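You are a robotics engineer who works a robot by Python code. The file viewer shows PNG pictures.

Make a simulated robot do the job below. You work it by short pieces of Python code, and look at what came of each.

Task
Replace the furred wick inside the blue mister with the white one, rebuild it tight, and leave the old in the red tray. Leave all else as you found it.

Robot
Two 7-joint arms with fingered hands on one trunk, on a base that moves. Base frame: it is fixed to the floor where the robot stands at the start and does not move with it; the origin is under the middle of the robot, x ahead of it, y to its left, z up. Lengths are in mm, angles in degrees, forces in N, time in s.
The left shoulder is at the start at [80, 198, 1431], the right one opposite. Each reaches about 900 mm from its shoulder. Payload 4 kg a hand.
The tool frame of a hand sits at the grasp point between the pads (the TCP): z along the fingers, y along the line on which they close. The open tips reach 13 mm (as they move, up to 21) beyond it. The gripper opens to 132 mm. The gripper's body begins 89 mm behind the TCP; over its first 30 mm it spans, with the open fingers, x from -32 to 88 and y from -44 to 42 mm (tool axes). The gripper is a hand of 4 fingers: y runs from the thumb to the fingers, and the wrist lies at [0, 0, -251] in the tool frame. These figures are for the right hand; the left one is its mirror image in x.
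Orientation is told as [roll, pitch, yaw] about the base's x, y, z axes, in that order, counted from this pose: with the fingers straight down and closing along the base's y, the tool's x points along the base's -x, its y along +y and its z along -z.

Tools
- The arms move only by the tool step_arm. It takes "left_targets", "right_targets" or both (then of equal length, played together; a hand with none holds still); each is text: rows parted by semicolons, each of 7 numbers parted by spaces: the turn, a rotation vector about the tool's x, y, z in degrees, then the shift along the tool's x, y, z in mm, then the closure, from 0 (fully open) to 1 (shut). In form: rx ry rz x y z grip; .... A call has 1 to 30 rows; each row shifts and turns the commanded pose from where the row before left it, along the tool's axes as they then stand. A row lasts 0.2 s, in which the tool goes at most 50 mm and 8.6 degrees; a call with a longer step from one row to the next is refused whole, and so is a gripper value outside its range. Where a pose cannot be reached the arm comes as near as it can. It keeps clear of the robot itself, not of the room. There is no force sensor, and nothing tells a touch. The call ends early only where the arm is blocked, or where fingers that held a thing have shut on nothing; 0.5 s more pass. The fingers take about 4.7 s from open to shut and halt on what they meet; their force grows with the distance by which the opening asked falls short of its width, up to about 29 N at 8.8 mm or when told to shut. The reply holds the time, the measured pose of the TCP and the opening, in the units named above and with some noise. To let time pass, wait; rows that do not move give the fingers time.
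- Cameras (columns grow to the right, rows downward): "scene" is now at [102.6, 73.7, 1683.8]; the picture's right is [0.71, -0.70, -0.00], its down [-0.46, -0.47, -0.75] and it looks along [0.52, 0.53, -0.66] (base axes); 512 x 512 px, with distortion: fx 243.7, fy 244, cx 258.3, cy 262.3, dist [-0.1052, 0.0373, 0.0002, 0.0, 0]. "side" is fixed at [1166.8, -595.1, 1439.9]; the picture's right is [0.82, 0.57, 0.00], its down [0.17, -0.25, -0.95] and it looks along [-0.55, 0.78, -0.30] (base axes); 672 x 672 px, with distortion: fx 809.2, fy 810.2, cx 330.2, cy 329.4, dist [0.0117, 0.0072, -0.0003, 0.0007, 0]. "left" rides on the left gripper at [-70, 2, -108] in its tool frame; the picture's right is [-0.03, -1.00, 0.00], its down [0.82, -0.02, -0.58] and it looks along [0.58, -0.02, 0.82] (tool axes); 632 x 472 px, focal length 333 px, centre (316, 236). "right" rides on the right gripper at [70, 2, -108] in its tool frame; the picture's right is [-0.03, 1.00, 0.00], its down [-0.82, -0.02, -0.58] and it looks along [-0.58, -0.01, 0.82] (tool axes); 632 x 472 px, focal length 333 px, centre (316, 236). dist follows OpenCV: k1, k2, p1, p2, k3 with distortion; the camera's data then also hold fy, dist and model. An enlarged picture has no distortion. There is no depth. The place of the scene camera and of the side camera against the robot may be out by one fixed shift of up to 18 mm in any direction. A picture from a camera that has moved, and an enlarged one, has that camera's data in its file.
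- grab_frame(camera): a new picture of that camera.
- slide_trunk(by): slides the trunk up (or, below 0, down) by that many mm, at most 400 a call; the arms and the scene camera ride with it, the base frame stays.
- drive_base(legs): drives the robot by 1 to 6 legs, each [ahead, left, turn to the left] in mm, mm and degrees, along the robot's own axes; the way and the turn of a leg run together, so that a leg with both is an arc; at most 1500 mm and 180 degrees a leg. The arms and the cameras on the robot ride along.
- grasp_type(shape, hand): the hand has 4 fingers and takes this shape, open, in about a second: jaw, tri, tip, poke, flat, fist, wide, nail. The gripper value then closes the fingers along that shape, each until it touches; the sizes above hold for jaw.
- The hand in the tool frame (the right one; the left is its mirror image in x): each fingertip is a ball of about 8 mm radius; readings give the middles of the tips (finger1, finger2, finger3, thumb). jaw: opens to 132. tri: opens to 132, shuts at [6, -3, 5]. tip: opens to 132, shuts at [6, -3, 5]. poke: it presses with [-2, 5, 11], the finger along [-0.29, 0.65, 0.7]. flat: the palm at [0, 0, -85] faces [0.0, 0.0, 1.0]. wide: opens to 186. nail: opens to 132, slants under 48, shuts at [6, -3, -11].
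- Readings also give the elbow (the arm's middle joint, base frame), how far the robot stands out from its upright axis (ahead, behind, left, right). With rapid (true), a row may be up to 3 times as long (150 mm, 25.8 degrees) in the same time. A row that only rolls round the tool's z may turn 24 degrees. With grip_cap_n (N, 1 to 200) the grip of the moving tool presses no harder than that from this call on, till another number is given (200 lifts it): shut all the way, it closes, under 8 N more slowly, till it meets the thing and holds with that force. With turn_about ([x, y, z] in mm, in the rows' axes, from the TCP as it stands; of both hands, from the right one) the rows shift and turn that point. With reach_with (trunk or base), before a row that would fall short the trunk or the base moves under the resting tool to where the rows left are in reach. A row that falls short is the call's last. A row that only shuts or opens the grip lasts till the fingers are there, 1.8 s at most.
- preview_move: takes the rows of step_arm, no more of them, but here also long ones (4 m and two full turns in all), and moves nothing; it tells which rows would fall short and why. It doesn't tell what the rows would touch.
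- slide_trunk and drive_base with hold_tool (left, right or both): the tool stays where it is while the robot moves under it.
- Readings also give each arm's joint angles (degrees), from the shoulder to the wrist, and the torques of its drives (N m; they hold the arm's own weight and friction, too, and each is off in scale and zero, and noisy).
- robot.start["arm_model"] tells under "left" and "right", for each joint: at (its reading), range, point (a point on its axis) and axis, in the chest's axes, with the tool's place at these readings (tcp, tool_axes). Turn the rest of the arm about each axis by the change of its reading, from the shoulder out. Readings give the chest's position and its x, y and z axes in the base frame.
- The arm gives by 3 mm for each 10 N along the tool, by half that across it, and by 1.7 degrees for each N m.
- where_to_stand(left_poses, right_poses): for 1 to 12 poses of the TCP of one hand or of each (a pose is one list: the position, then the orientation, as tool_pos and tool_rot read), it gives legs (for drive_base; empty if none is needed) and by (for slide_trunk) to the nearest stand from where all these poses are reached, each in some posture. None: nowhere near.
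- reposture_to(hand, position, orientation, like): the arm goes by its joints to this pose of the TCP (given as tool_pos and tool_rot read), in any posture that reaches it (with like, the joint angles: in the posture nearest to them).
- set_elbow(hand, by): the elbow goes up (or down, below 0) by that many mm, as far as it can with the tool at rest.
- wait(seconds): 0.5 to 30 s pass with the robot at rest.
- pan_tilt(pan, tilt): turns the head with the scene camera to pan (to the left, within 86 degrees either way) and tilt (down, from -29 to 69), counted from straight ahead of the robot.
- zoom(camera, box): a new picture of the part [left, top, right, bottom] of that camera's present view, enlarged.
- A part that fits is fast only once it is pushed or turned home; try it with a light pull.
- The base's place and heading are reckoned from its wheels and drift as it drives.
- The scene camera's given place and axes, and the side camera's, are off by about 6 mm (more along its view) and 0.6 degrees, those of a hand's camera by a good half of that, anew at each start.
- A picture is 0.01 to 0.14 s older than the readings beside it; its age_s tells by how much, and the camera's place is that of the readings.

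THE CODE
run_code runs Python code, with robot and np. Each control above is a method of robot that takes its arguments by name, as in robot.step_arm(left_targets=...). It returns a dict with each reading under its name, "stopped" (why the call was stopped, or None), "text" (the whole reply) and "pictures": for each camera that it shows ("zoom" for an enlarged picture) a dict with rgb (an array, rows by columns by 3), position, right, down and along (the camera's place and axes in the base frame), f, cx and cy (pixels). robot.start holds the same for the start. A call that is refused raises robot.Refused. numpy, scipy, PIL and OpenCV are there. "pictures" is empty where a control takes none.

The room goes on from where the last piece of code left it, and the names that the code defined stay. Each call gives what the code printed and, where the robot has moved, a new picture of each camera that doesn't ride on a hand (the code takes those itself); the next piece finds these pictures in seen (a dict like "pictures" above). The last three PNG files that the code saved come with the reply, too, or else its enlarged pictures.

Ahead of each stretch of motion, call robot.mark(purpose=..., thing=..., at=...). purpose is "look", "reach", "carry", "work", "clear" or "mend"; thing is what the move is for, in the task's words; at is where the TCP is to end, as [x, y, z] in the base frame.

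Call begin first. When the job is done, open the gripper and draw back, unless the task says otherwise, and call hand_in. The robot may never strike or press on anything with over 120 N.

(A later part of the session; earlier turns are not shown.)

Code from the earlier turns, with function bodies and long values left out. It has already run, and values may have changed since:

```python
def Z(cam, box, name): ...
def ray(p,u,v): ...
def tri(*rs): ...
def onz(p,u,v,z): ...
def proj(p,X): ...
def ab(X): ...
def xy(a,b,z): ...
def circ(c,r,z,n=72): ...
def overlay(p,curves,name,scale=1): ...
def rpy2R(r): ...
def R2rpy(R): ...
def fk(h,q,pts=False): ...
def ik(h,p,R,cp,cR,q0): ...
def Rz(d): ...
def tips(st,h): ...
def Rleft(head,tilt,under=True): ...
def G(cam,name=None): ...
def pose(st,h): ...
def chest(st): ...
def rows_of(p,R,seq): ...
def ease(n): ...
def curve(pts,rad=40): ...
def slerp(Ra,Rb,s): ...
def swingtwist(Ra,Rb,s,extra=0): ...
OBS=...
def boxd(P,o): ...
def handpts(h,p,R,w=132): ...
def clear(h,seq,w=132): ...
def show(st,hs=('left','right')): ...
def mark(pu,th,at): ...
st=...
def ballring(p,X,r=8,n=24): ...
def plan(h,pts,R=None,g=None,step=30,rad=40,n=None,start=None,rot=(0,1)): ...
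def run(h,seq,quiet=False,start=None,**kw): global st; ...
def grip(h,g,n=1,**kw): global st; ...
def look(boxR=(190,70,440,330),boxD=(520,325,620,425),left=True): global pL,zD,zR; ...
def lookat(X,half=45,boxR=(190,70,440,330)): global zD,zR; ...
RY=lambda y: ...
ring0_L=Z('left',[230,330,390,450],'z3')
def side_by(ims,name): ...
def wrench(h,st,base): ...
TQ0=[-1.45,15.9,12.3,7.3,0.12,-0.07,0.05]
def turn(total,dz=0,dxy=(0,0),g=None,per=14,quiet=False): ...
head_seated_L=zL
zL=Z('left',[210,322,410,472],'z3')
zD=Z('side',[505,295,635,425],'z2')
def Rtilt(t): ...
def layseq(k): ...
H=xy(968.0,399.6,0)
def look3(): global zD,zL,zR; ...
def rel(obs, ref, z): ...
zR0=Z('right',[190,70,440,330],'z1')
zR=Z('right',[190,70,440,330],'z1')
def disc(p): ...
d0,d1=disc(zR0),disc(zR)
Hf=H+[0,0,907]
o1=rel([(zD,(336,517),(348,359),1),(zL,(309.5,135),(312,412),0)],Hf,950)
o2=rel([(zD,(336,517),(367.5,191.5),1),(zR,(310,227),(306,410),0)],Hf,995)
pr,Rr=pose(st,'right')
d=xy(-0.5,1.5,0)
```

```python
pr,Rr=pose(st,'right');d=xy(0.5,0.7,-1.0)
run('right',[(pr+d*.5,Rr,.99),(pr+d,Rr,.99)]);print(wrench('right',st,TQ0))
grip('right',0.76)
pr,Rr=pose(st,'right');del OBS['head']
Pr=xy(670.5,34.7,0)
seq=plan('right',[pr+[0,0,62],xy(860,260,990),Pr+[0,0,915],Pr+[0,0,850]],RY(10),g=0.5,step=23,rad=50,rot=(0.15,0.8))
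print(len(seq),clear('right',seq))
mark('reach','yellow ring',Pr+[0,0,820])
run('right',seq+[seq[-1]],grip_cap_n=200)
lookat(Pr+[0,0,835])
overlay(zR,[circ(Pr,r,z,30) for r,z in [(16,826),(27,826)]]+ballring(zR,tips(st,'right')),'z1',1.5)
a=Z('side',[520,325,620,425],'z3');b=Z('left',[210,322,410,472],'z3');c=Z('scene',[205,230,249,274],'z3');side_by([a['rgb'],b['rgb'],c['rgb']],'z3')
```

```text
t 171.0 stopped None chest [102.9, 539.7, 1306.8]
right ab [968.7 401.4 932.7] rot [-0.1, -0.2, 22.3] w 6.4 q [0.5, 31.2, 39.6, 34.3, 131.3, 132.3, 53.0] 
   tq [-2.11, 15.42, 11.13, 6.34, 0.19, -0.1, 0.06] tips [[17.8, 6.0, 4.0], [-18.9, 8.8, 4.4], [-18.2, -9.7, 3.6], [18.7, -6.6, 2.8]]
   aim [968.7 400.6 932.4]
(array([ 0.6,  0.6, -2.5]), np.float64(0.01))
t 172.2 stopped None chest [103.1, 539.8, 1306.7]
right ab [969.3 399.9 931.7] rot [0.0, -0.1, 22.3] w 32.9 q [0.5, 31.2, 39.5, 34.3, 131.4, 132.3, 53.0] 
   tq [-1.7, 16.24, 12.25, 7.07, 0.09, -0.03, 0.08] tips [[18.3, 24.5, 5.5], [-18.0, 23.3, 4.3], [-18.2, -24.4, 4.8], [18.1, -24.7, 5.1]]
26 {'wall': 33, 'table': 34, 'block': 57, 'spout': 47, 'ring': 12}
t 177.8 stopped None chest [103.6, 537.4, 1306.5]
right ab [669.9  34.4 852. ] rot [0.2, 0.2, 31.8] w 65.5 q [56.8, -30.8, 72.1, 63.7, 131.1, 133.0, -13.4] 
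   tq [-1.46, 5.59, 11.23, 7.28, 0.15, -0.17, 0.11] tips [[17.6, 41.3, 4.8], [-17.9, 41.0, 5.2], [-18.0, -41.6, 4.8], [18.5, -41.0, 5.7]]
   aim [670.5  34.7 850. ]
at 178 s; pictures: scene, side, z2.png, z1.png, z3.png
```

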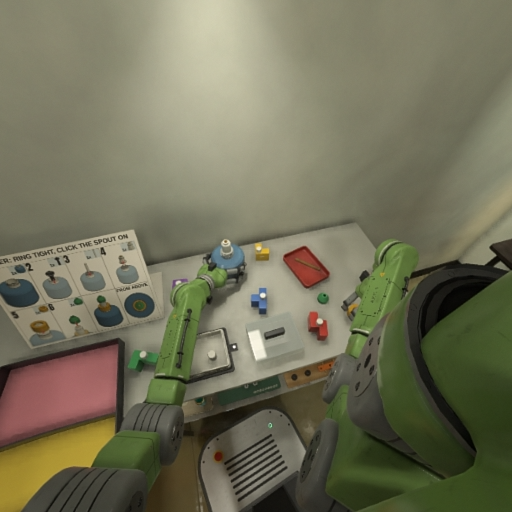

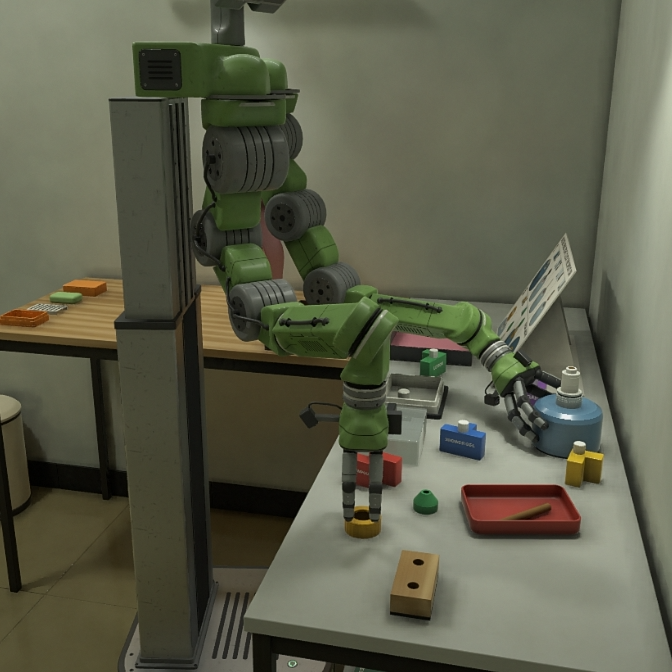

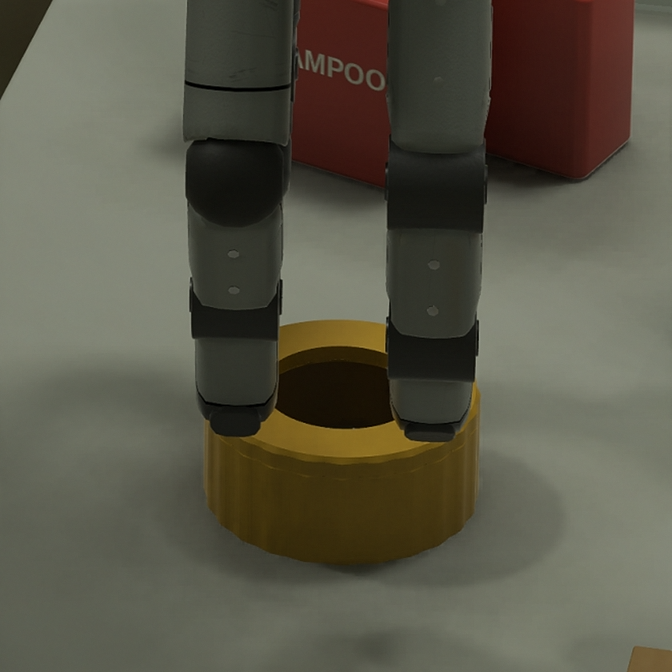

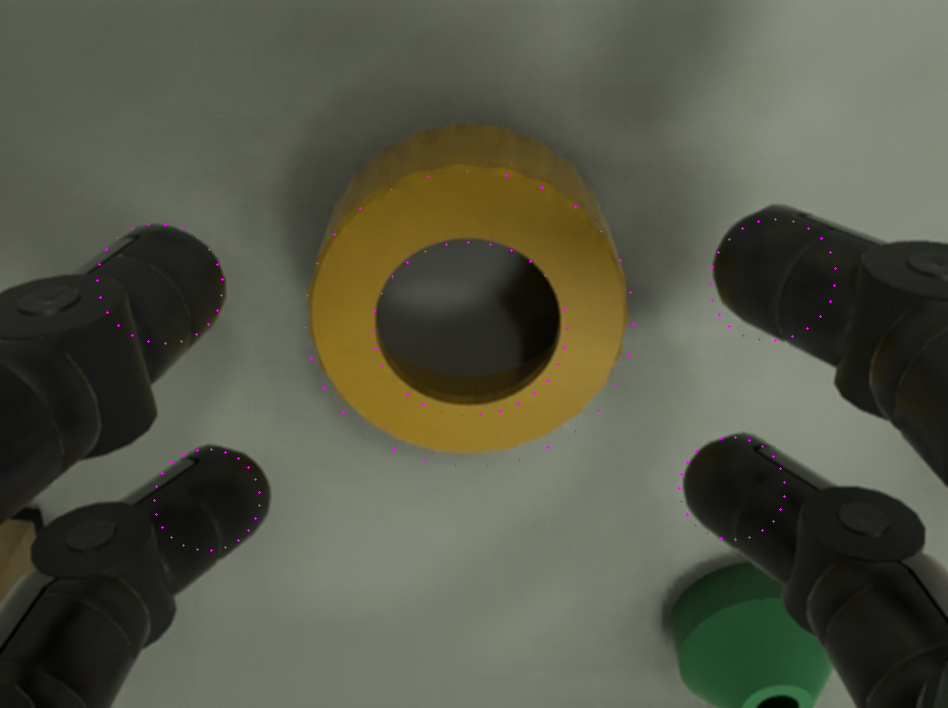

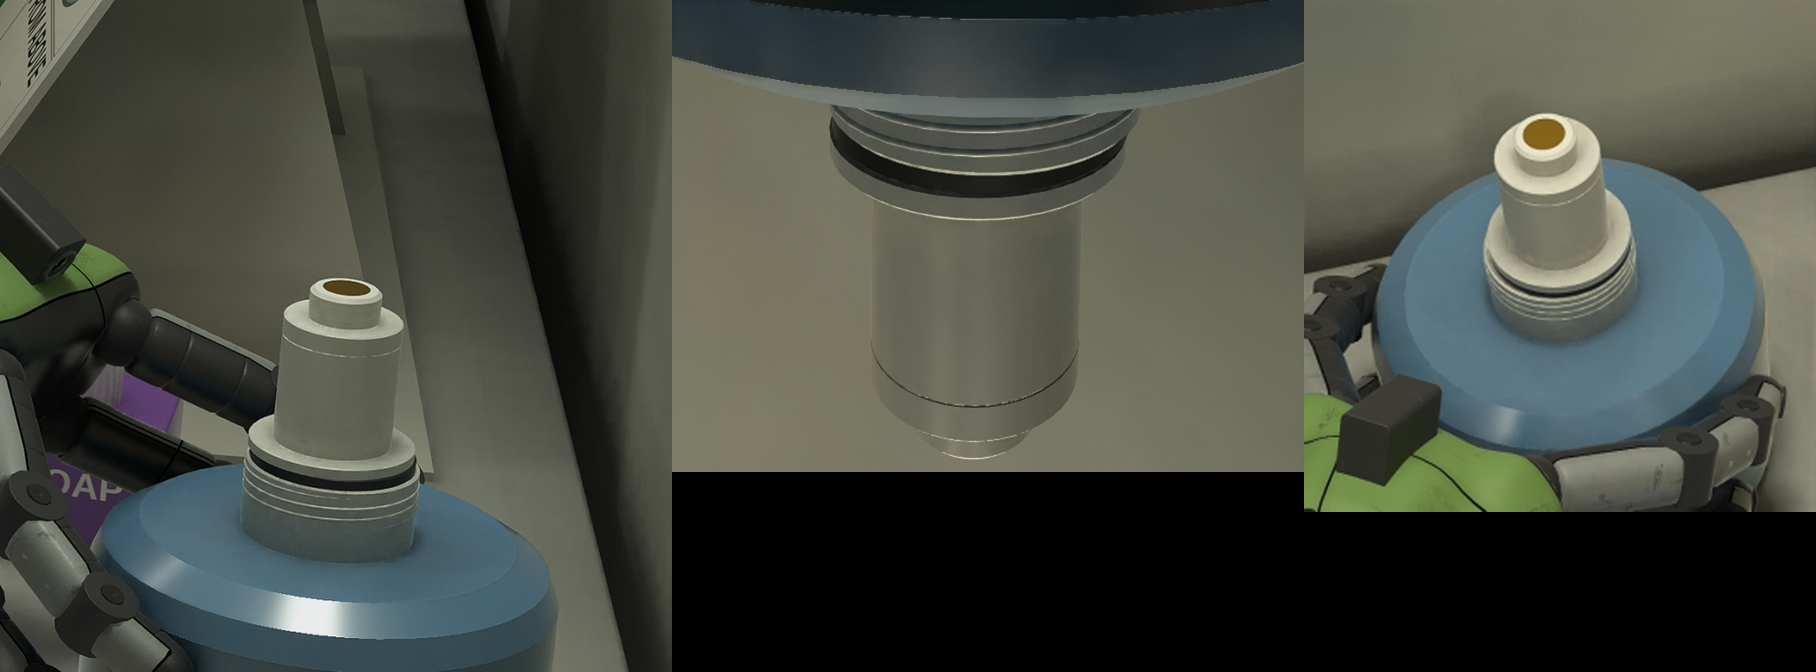

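```python
run('right',plan('right',[Pr+[0,0,819.5]],RY(10),g=0.58,step=8))
grip('right',0.78)
zR0=Z('right',[190,70,440,330],'z1');ring_grip2=pose(st,'right');del OBS['ring']
if 30<st['right_grip_width']<46:
    pr,Rr=pose(st,'right');tp=xy(968.6,399.7,982)
    seq=plan('right',[pr+xy(0,0,105),xy(860,260,1000),tp+[0,0,22],tp],RY(135),step=20,rad=55,rot=(0.1,0.9))
    print(len(seq),clear('right',seq))
    mark('carry','yellow ring (onto the neck)',H+[0,0,914])
    run('right',seq+[seq[-1]])
look3();zR=Z('right',[190,70,440,330],'z1');side_by([zR0['rgb'],zR['rgb']],'z1')
```

```text
t 179.3 stopped None chest [103.5, 537.4, 1306.5]
right ab [671.   37.4 819.9] rot [0.2, 0.2, 31.8] w 54.5 q [56.8, -28.9, 66.1, 64.4, 135.0, 127.0, -9.4] 
   tq [-1.64, 5.51, 10.67, 7.26, 0.15, -0.12, 0.11] tips [[16.6, 35.0, 4.6], [-17.9, 34.6, 5.1], [-18.1, -35.3, 5.4], [18.0, -36.4, 6.4]]
   aim [670.5  34.7 819.5]
t 180.6 stopped None chest [103.5, 537.4, 1306.5]
right ab [671.1  36.9 819.9] rot [0.2, 0.2, 31.8] w 37.5 q [56.8, -28.8, 66.1, 64.3, 135.0, 126.9, -9.5] 
   tq [-1.78, 5.84, 10.99, 7.3, 0.06, -0.08, 0.05] tips [[17.3, 25.7, 4.0], [-17.7, 26.2, 4.4], [-18.9, -24.6, 3.3], [18.9, -24.1, 4.2]]
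30 {'wall': 26, 'table': 14, 'block': 53, 'spout': 45}
t 187.8 stopped None chest [103.1, 539.6, 1307.4]
right ab [965.4 401.3 980.7] rot [0.1, 0.4, 157.3] w 37.5 q [0.2, 30.3, 53.0, 24.0, 128.4, 136.2, -84.5] 
   tq [-1.79, 16.06, 12.36, 7.44, 0.07, -0.08, 0.05] tips [[17.3, 25.7, 4.0], [-17.7, 26.2, 4.4], [-18.9, -24.6, 3.3], [18.8, -24.1, 4.3]]
   aim [968.6 399.7 982. ]
at 188 s; pictures: scene, side, z3.png, z2.png, z1.png
```

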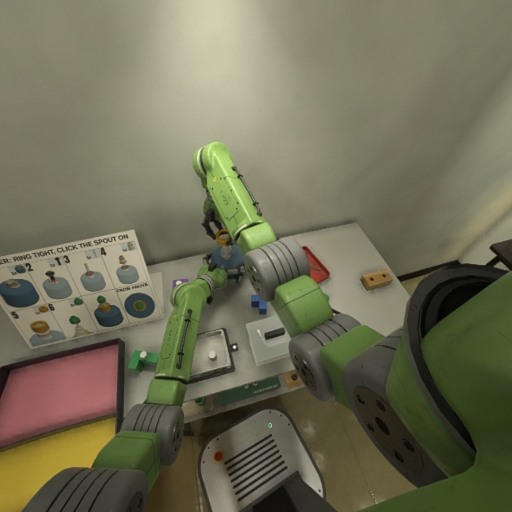

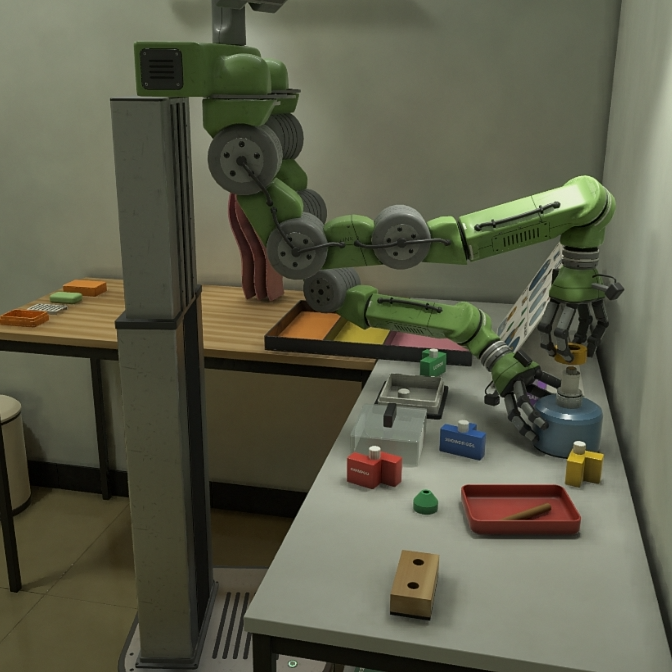

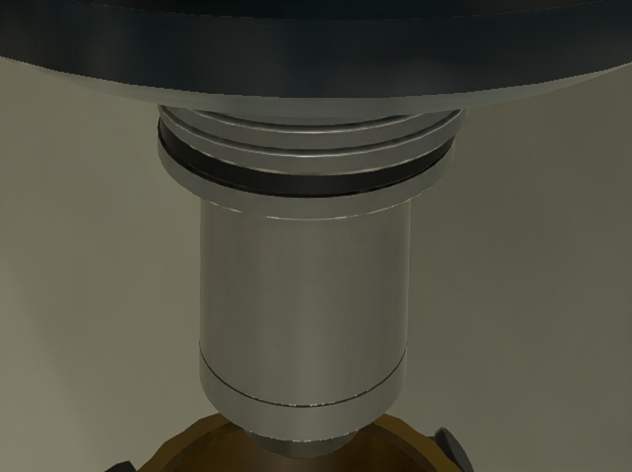

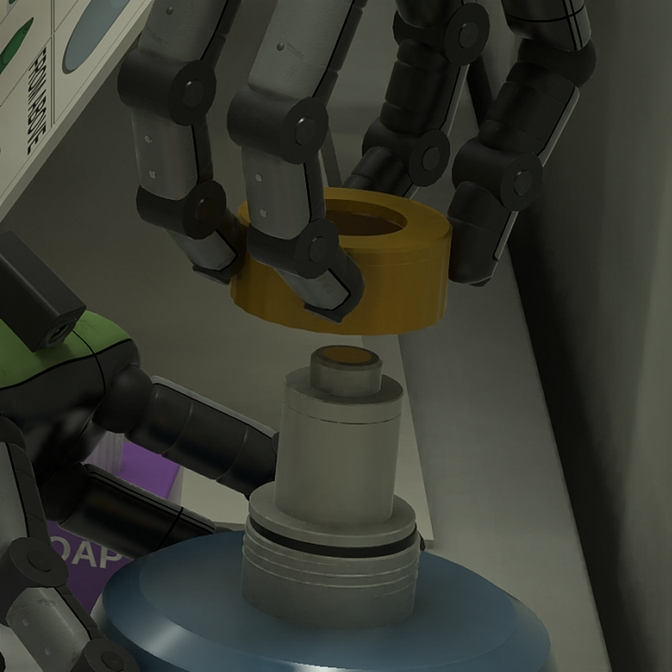

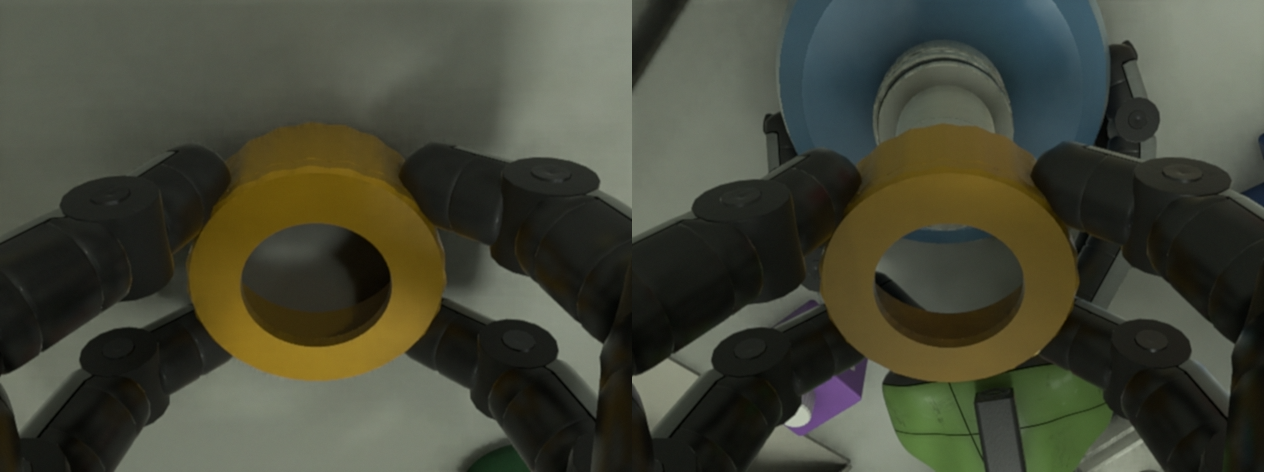

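```python
pr,Rr=pose(st,'right');d=xy(3.0,-1.8,0)
run('right',[(pr+d*min(1,z/12)+[0,0,-z],Rr,.78) for z in (3,7,12,18,24,29,33,35,36)]);print(wrench('right',st,TQ0))
look3();zR=Z('right',[190,70,440,330],'z1')
```

```text
t 190.1 stopped None chest [103.1, 539.6, 1307.4]
right ab [968.5 399.7 944.8] rot [0.1, 0.4, 157.3] w 37.5 q [0.4, 30.0, 47.3, 26.8, 132.2, 130.6, -80.9] 
   tq [-1.34, 16.42, 12.43, 7.23, 0.06, -0.07, 0.05] tips [[17.3, 25.7, 4.0], [-17.7, 26.2, 4.4], [-18.9, -24.6, 3.3], [18.8, -24.1, 4.3]]
   aim [968.4 399.5 944.7]
(array([-0.2, -0.3,  0.5]), np.float64(0.0))
at 190 s; pictures: scene, side, z3.png, z2.png, z1.png
```

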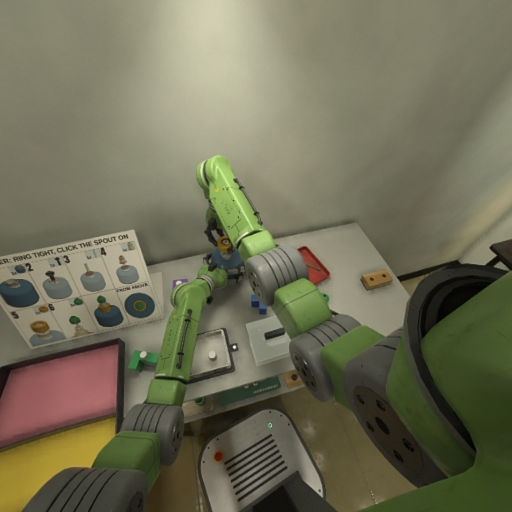

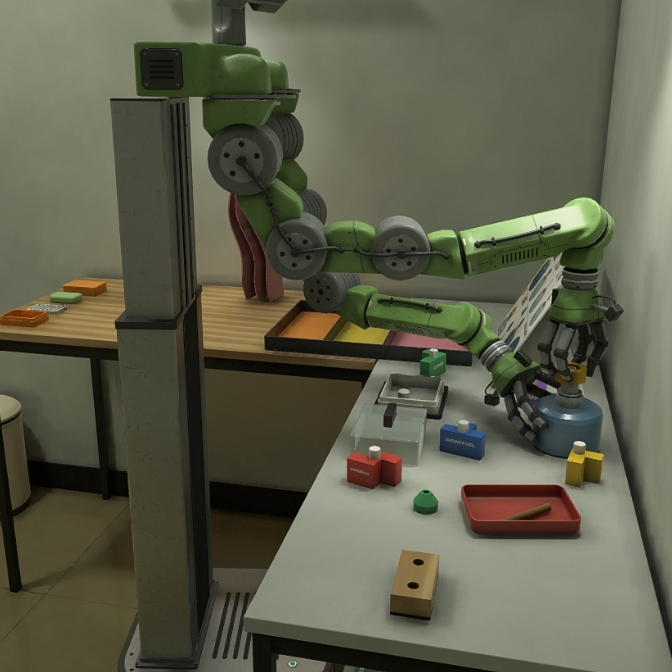

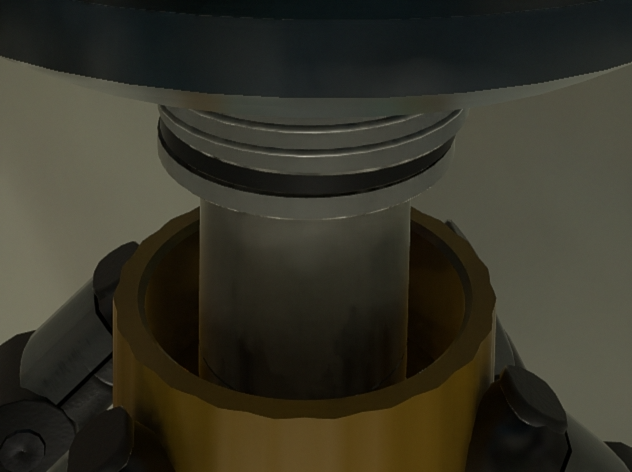

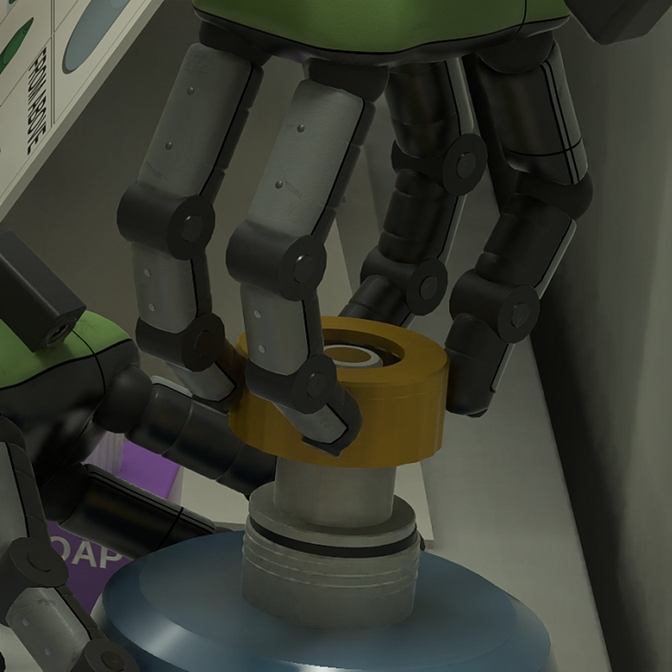

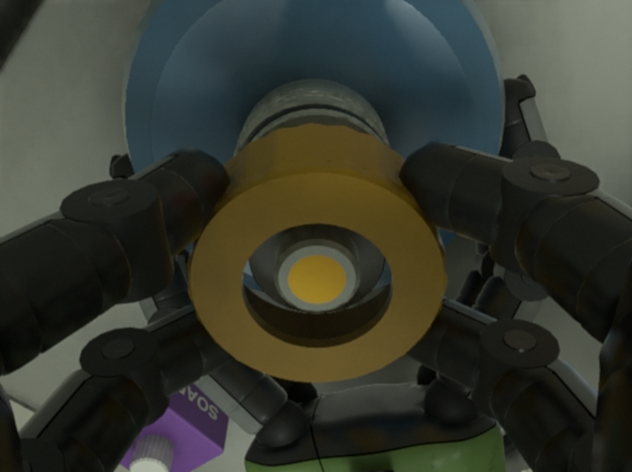

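```python
pr,Rr=pose(st,'right');d=xy(0.9,0.1,0)
run('right',[(pr+d*min(1,z/6)+[0,0,-z],Rr,.78) for z in (2,4.5,7,10,13,16,18.5,21,23.5,26,28,30,31.5)]);print(wrench('right',st,TQ0))
def look4():
    global zR,zL,zD
    zR=Z('right',[190,70,440,330],'z1');zL=Z('left',[230,330,390,450],'z3');zD=Z('side',[520,325,620,425],'z2')
look4()
```

```text
t 193.2 stopped None chest [103.2, 539.5, 1307.5]
right ab [969.  399.6 914.5] rot [0.0, 0.3, 157.4] w 37.5 q [0.5, 30.0, 42.3, 28.6, 135.6, 125.3, -77.6] 
   tq [-2.08, 14.48, 10.57, 5.73, 0.31, 0.53, 0.05] tips [[17.3, 25.7, 4.0], [-17.7, 26.2, 4.4], [-18.9, -24.6, 3.3], [18.8, -24.1, 4.3]]
   aim [969.4 399.8 913.3]
(array([-3.1,  0.2, -1.7]), np.float64(0.0))
at 193 s; pictures: scene, side, z1.png, z3.png, z2.png
```

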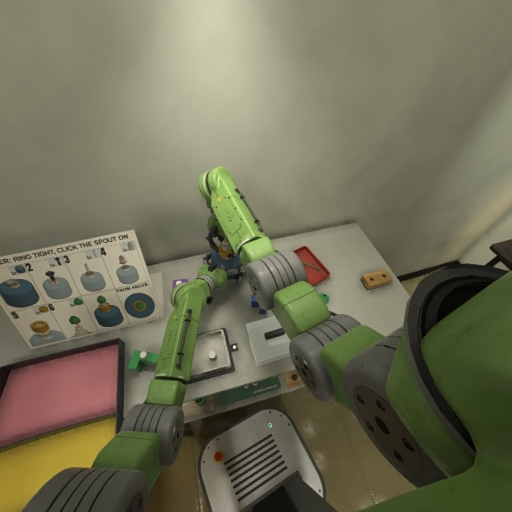

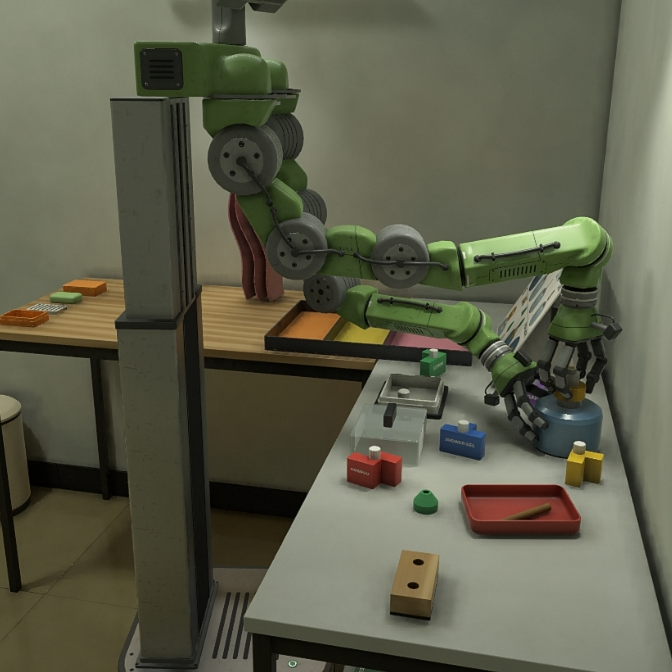

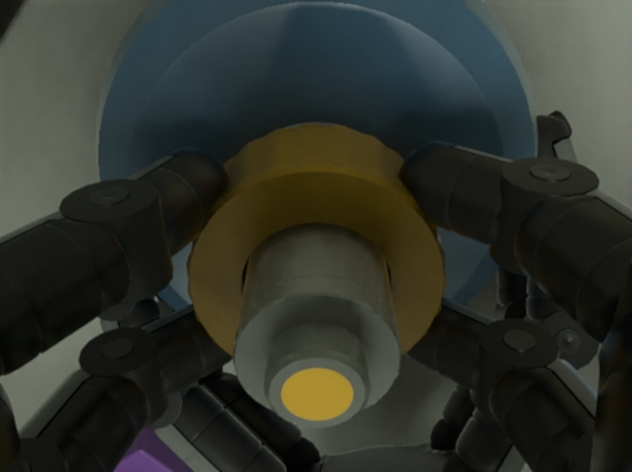

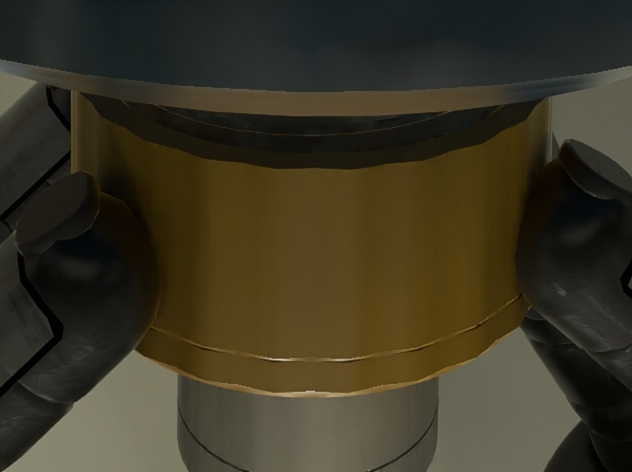

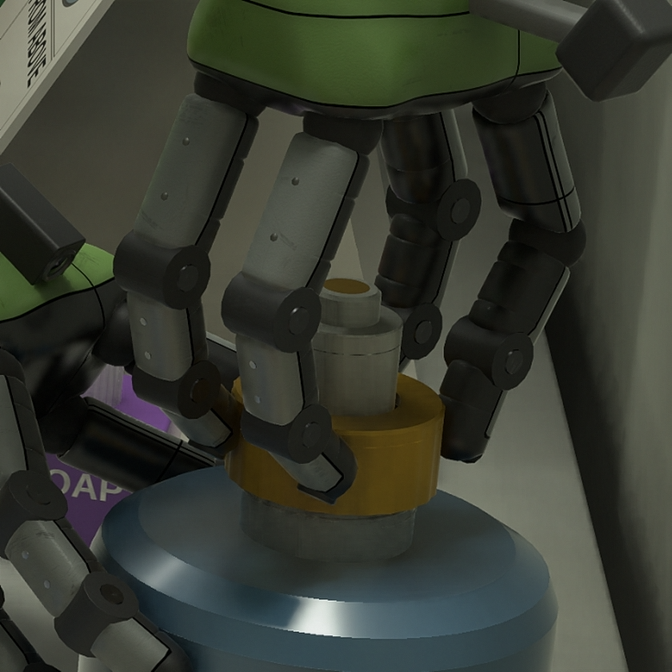

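```python
mark('work','yellow ring (screw tight)',H+[0,0,906])
turn(-240,dz=-2.8,dxy=(0.7,0),per=14)
look4()
```

```text
t 197.3 stopped None chest [102.7, 539.1, 1307.0]
right ab [967.3 399.6 911.9] rot [0.4, -0.2, -82.8] w 37.5 q [0.5, 40.4, 10.3, 58.2, 126.3, 139.2, 153.2] 
   tq [-0.22, 15.72, 10.52, 6.36, -0.47, -0.69, 0.03] tips [[17.3, 25.7, 4.0], [-17.7, 26.2, 4.4], [-18.9, -24.6, 3.3], [18.8, -24.1, 4.3]]
   aim [969.7 399.6 911.7]
   force by hand (a,b,z), roll torque (array([ 2.1, -2. , -3.5]), np.float64(-0.02))
at 197 s; pictures: scene, side, z1.png, z3.png, z2.png
```

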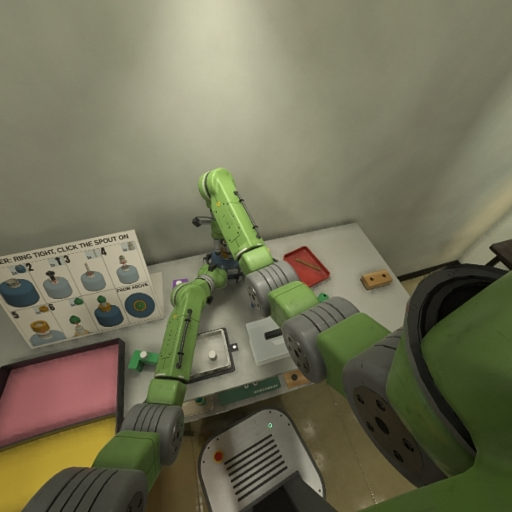

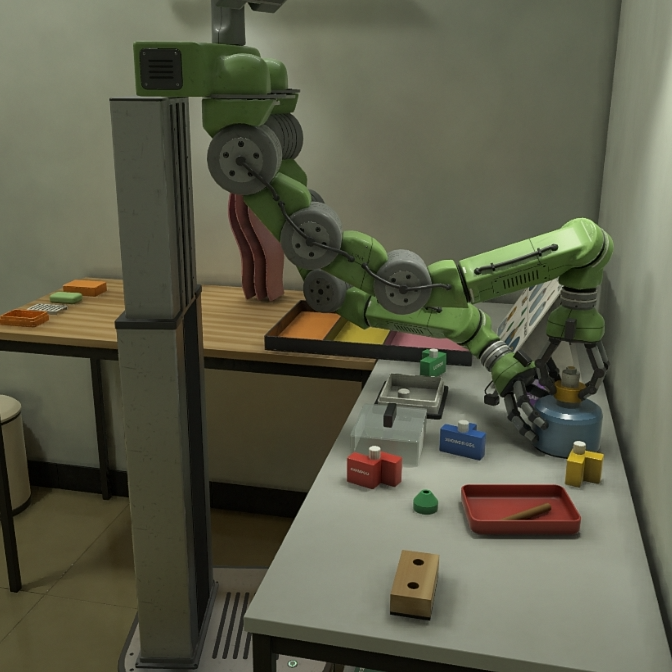

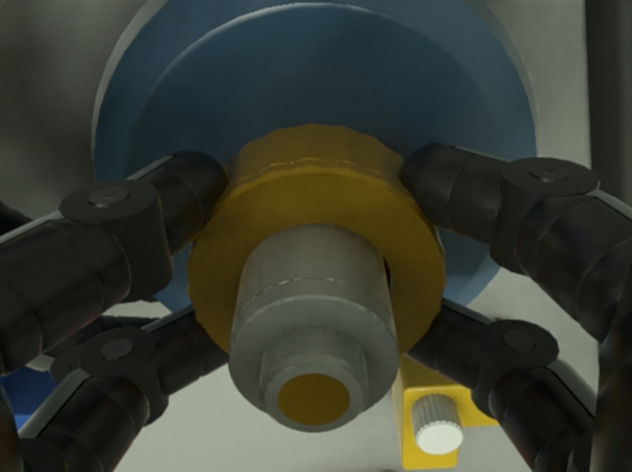

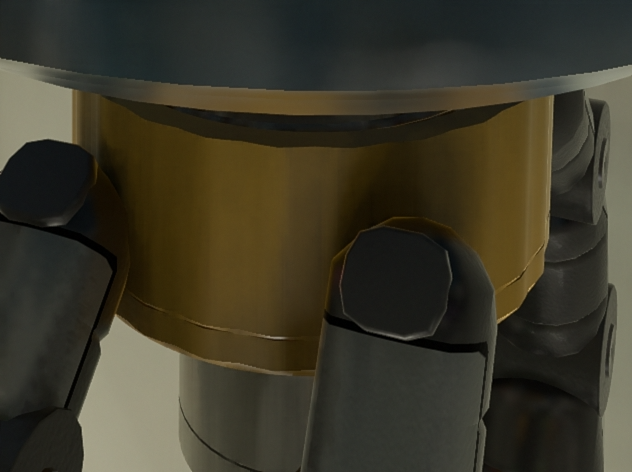

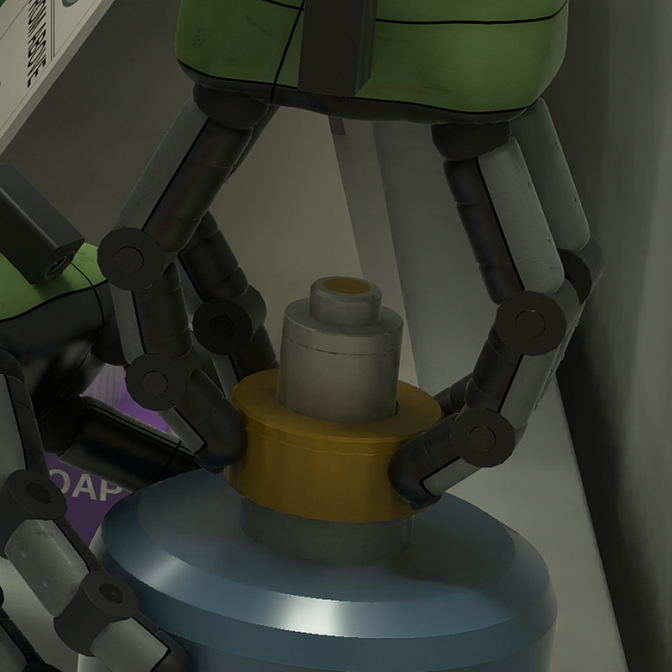

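```python
ims=[]
for k in range(2):
    grip('right',0.56)
    if not turn(240,per=18,quiet=True):break
    grip('right',0.78);w=wrench('right',st,TQ0);print(w)
    if not turn(-240,dz=-2.1,dxy=(0,0.4 if k==0 else 0),per=15):break
    ims.append(Z('left',[230,330,390,450],'z3')['rgb'])
    if abs(wrench('right',st,TQ0)[1])>0.2:break
look4();side_by(ims,'z3')
```

```text
t 198.8 stopped None chest [103.4, 539.1, 1305.3]
right ab [969.8 398.1 910.4] rot [0.5, -0.2, -82.5] w 58.0 q [0.5, 40.3, 10.2, 58.3, 126.4, 138.8, 153.0] 
   tq [-1.66, 16.61, 11.58, 7.51, 0.11, 0.0, 0.03] tips [[18.9, 36.9, 5.6], [-17.5, 37.6, 5.1], [-18.1, -37.0, 4.2], [18.7, -37.0, 5.1]]
   force by hand (a,b,z), roll torque (array([-0.4, -0.4, -0.1]), np.float64(0.0))
t 203.7 stopped None chest [103.8, 539.3, 1305.1]
right ab [968.3 398.  908.7] rot [0.1, 0.5, 157.5] w 37.3 q [0.5, 29.7, 42.5, 28.2, 136.0, 124.4, -77.2] 
   tq [-1.13, 19.39, 15.38, 9.05, -0.33, -0.1, 0.06] tips [[18.3, 23.8, 3.4], [-18.1, 26.4, 5.2], [-18.5, -26.1, 4.0], [20.2, -24.1, 3.7]]
(array([-1. , -1.8,  7.1]), np.float64(0.01))
t 207.4 stopped None chest [105.8, 540.3, 1306.9]
right ab [968.9 400.  906.9] rot [0.2, -0.1, -82.8] w 37.4 q [0.5, 39.9, 10.5, 58.2, 126.9, 138.5, 153.7] 
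   tq [-1.94, 18.22, 13.25, 8.61, 0.15, 0.33, 0.07] tips [[18.3, 23.8, 3.4], [-18.1, 26.4, 5.2], [-18.5, -26.1, 4.0], [19.2, -24.2, 4.5]]
   aim [968.3 398.4 906.6]
   force by hand (a,b,z), roll torque (array([-2.6, -0.3,  5.2]), np.float64(0.02))
t 209.4 stopped None chest [103.7, 539.7, 1307.2]
right ab [968.5 400.8 907.8] rot [0.3, -0.1, -82.5] w 58.0 q [0.4, 39.9, 10.5, 58.1, 126.8, 138.6, 153.5] 
   tq [-1.83, 16.43, 11.31, 7.31, 0.12, -0.08, 0.05] tips [[17.8, 36.8, 5.0], [-17.8, 37.4, 4.9], [-18.0, -36.6, 5.0], [18.8, -37.1, 5.1]]
   force by hand (a,b,z), roll torque (array([0.1, 0. , 0.2]), np.float64(0.04))
t 214.5 stopped None chest [104.5, 539.4, 1307.3]
right ab [968.5 399.2 907.4] rot [0.1, 0.2, 157.0] w 37.0 q [0.5, 29.9, 41.7, 28.6, 136.2, 124.4, -76.9] 
   tq [-1.19, 17.0, 13.84, 7.9, -0.04, 0.19, -0.02] tips [[17.9, 25.5, 4.8], [-18.0, 26.2, 4.8], [-18.4, -26.1, 4.0], [20.0, -25.1, 3.5]]
(array([-2.1, -1.1,  3.9]), np.float64(-0.07))
t 218.4 stopped None chest [104.3, 539.2, 1307.4]
right ab [968.9 399.5 904.1] rot [0.5, 0.0, -82.6] w 37.0 q [0.5, 39.8, 10.2, 58.3, 127.4, 137.7, 154.1] 
   tq [-2.29, 17.68, 12.8, 7.7, 0.15, -0.01, 0.17] tips [[17.9, 25.5, 4.8], [-18.0, 26.2, 4.8], [-18.4, -26.1, 4.0], [19.2, -25.1, 3.9]]
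   aim [968.5 399.2 905.3]
   force by hand (a,b,z), roll torque (array([0. , 0.4, 1.8]), np.float64(0.12))
at 218 s; pictures: scene, side, z1.png, z2.png, z3.png
```

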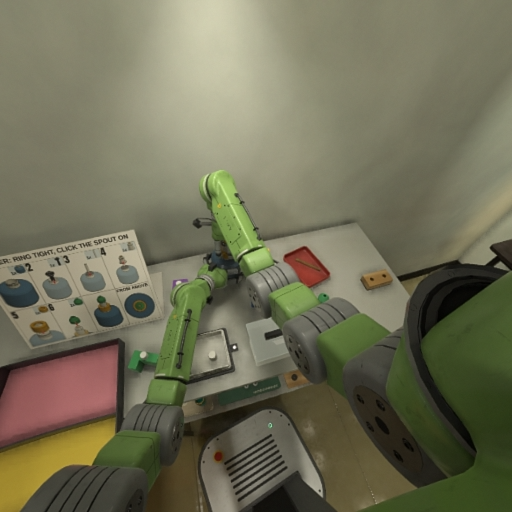

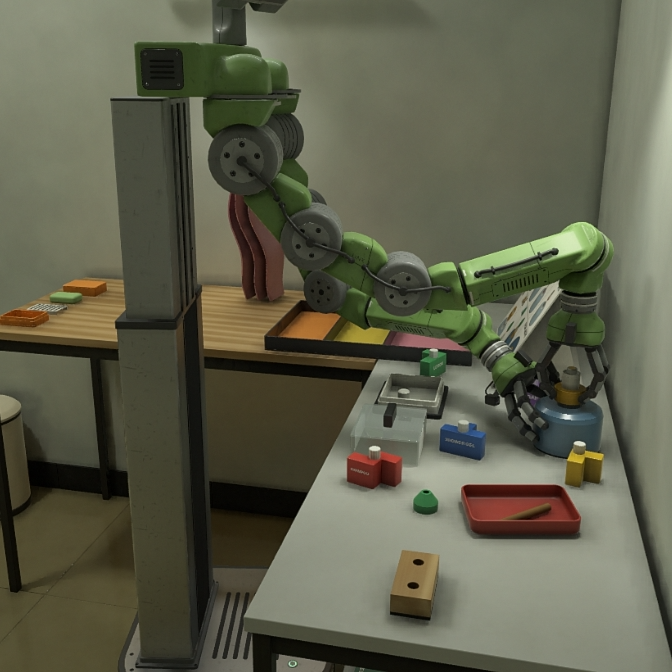

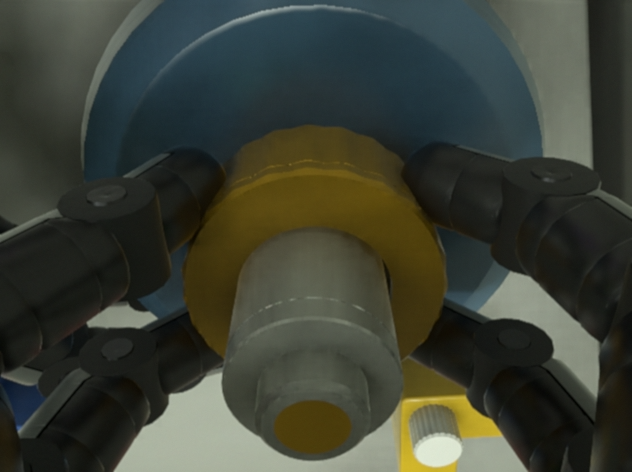

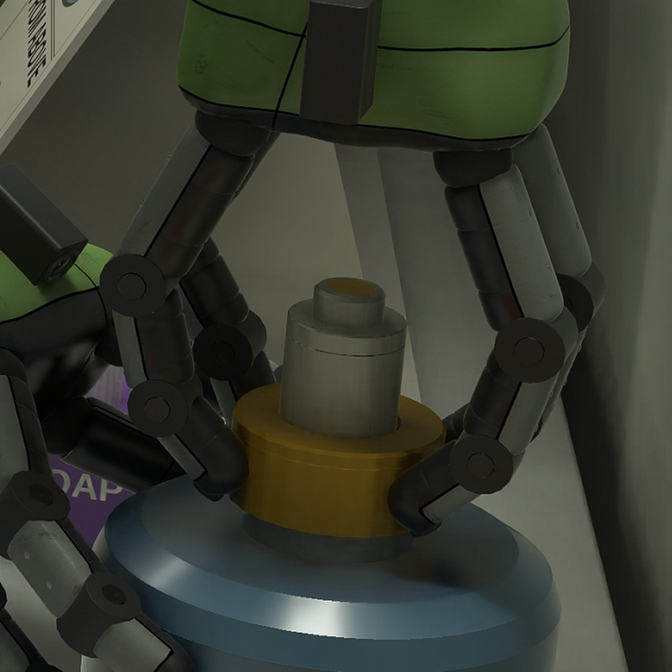

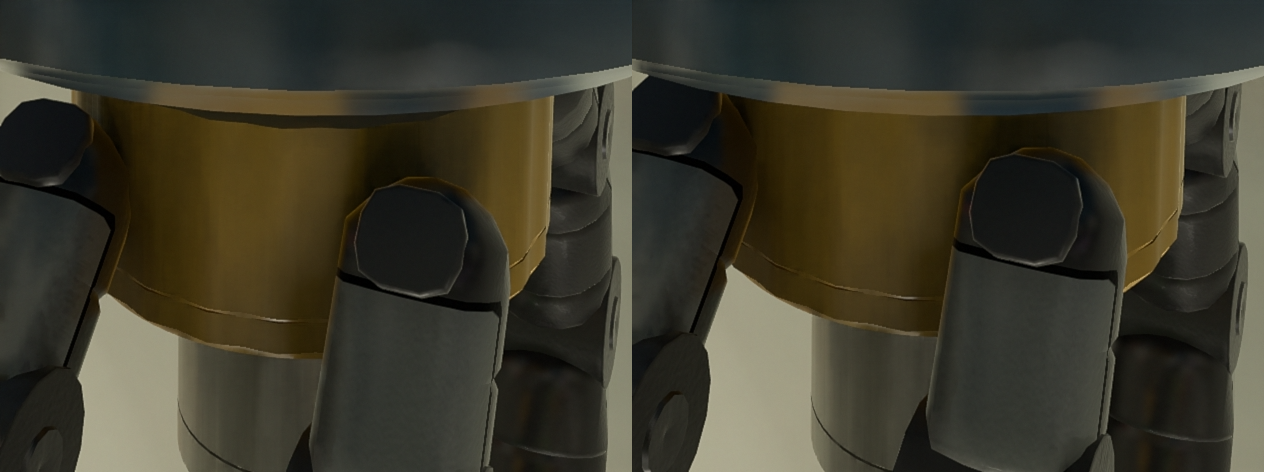

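```python
grip('right',0.56)
turn(240,per=18,quiet=True)
grip('right',0.78);print(wrench('right',st,TQ0))
fl0=Z('right',[190,70,440,330],'z1')
turn(-130,dz=-1.6,per=14)
tot=130
while tot<225 and abs(wrench('right',st,TQ0)[1])<0.22:
    if not turn(-10,per=5,quiet=True):break
    tot+=10;print(tot,st['right_tool_rot'],st['right_joint torques'][6],st['left_joint torques'],st['left_tool_rot'])
look4();side_by([fl0['rgb'],zR['rgb']],'z1');side_by([ring0_L['rgb'],zL['rgb']],'z3')
```

```text
t 220.3 stopped None chest [104.2, 538.7, 1307.5]
right ab [970.5 400.4 904.3] rot [0.5, -0.1, -82.6] w 59.2 q [0.4, 39.9, 10.2, 58.2, 127.4, 137.6, 154.2] 
   tq [-1.57, 16.62, 11.22, 7.08, 0.13, -0.08, 0.06] tips [[17.7, 36.6, 5.2], [-17.3, 37.8, 4.2], [-17.8, -37.2, 5.2], [18.1, -36.9, 4.4]]
   force by hand (a,b,z), roll torque (array([-0.4, -0.2,  0.1]), np.float64(0.08))
t 225.3 stopped None chest [104.3, 538.7, 1307.4]
right ab [969.1 399.4 905.3] rot [0.0, 0.2, 157.2] w 39.2 q [0.5, 29.9, 41.3, 28.9, 136.4, 124.1, -76.7] 
   tq [-0.58, 18.7, 13.94, 8.63, -0.14, -0.25, 0.03] tips [[18.4, 26.0, 4.0], [-17.4, 24.3, 3.7], [-18.3, -24.9, 3.7], [18.9, -26.6, 4.6]]
(array([ 0.3, -1.1,  4.1]), np.float64(-0.02))
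t 227.8 stopped None chest [104.9, 540.1, 1306.6]
right ab [970.9 398.7 904.1] rot [-0.3, -0.2, 27.4] w 38.4 q [0.5, 35.0, 23.4, 47.0, 130.8, 132.7, 47.5] 
   tq [-0.48, 17.4, 13.03, 7.69, -0.45, -0.05, 0.09] tips [[18.4, 26.0, 4.0], [-17.4, 24.1, 4.6], [-17.9, -24.2, 3.8], [19.2, -24.8, 4.1]]
   aim [969.1 399.4 903.7]
   force by hand (a,b,z), roll torque (array([-2.2, -2.7,  3.6]), np.float64(0.04))
   force by hand (a,b,z), roll torque (array([-4.5, -2.1,  4.4]), np.float64(0.08))
140 [-0.2, -0.4, 17.0] 0.13 [1.73, 15.21, 7.65, 5.82, -0.18, 0.35, 0.23] [-0.2, 59.9, 166.4]
   force by hand (a,b,z), roll torque (array([-2.5,  0.3,  3.4]), np.float64(0.09))
150 [-0.1, -0.2, 7.2] 0.14 [0.85, 14.58, 7.78, 6.36, -0.23, 0.3, 0.29] [0.0, 59.9, 166.7]
   force by hand (a,b,z), roll torque (array([-1.6, -0.6,  2.2]), np.float64(0.1))
160 [-0.4, -0.4, -2.6] 0.15 [0.99, 14.99, 8.2, 7.01, -0.25, 0.35, 0.21] [0.2, 59.7, 166.6]
   force by hand (a,b,z), roll torque (array([-2.3, -0.6,  2.1]), np.float64(0.14))
170 [0.1, -0.4, -12.2] 0.19 [0.8, 15.53, 8.24, 6.67, 0.02, 0.33, 0.2] [0.2, 59.7, 166.6]
   force by hand (a,b,z), roll torque (array([-1.8,  1.9,  3.5]), np.float64(0.23))
180 [0.1, -0.6, -22.2] 0.28 [-0.03, 15.64, 8.19, 7.33, 0.04, 0.34, 0.25] [0.2, 59.7, 166.6]
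at 232 s; pictures: scene, side, z2.png, z1.png, z3.png
```

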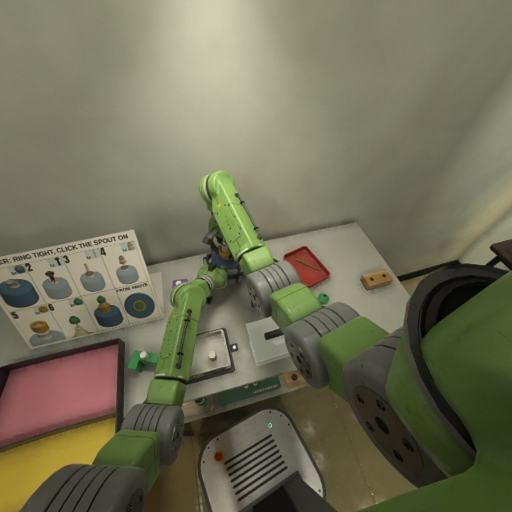

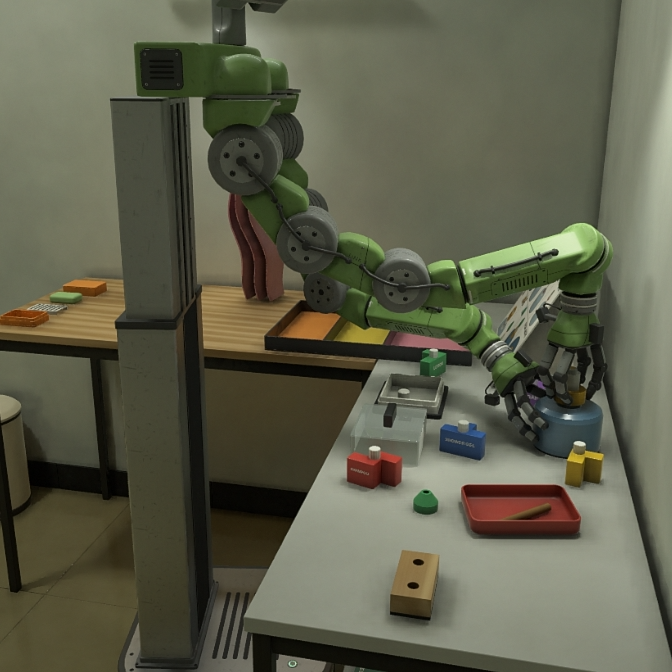

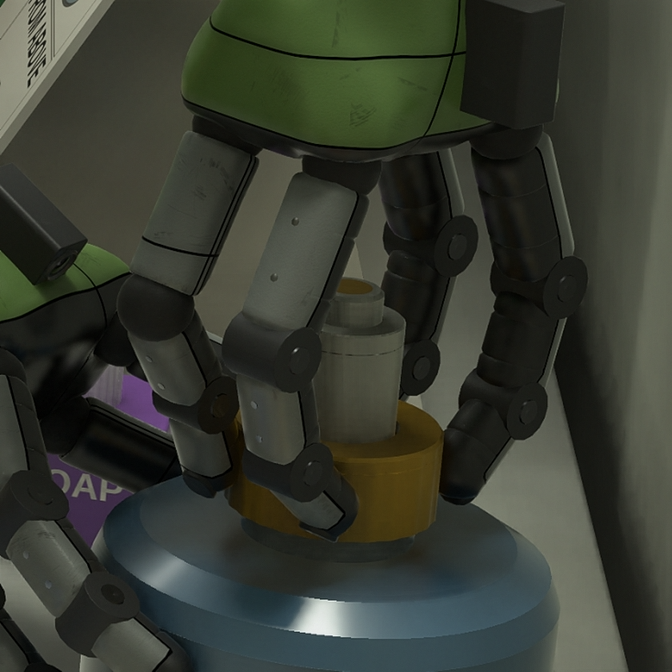

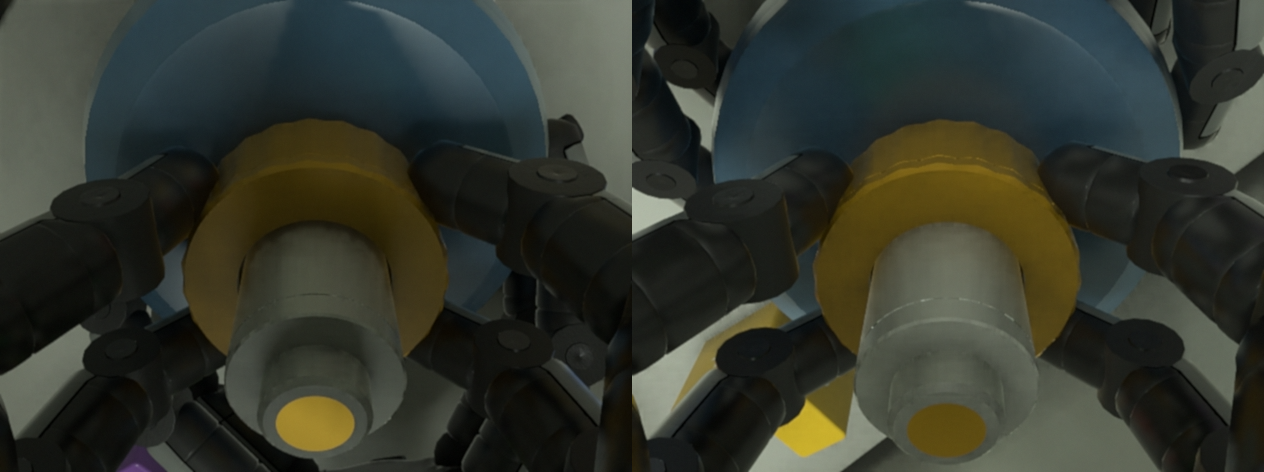

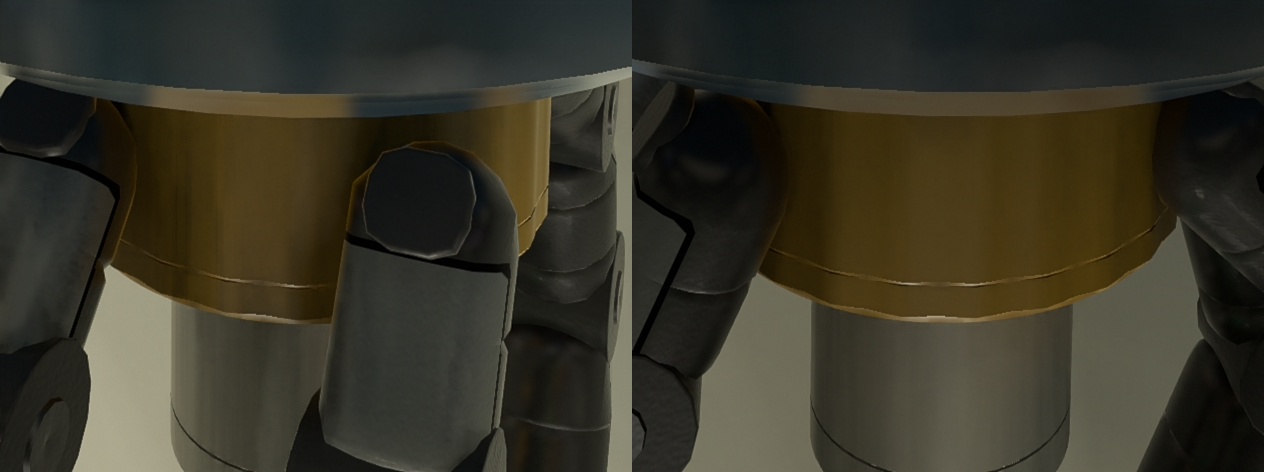

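```python
for k in range(3):
    if not turn(-6,per=3,quiet=True):break
    tot+=6;print(tot,st['right_tool_rot'],st['right_joint torques'][6],st['left_joint torques'],st['left_tool_rot'],st['right_fingertips'])
    if abs(wrench('right',st,TQ0)[1])>0.55:break
zR1=zR;look4();side_by([zR1['rgb'],zR['rgb']],'z1');side_by([ring0_L['rgb'],zL['rgb']],'z3')
```

```text
force by hand (a,b,z), roll torque (array([-2.2,  2.4,  3.3]), np.float64(0.89))
186 [-0.1, -0.2, -27.2] 0.94 [-0.93, 16.14, 8.78, 7.76, 0.48, 0.52, 0.38] [0.1, 59.8, 165.9] [[18.5, 24.6, 3.9], [-17.8, 24.0, 4.7], [-17.9, -24.2, 3.8], [18.6, -26.2, 3.9]]
at 233 s; pictures: scene, side, z2.png, z1.png, z3.png
```

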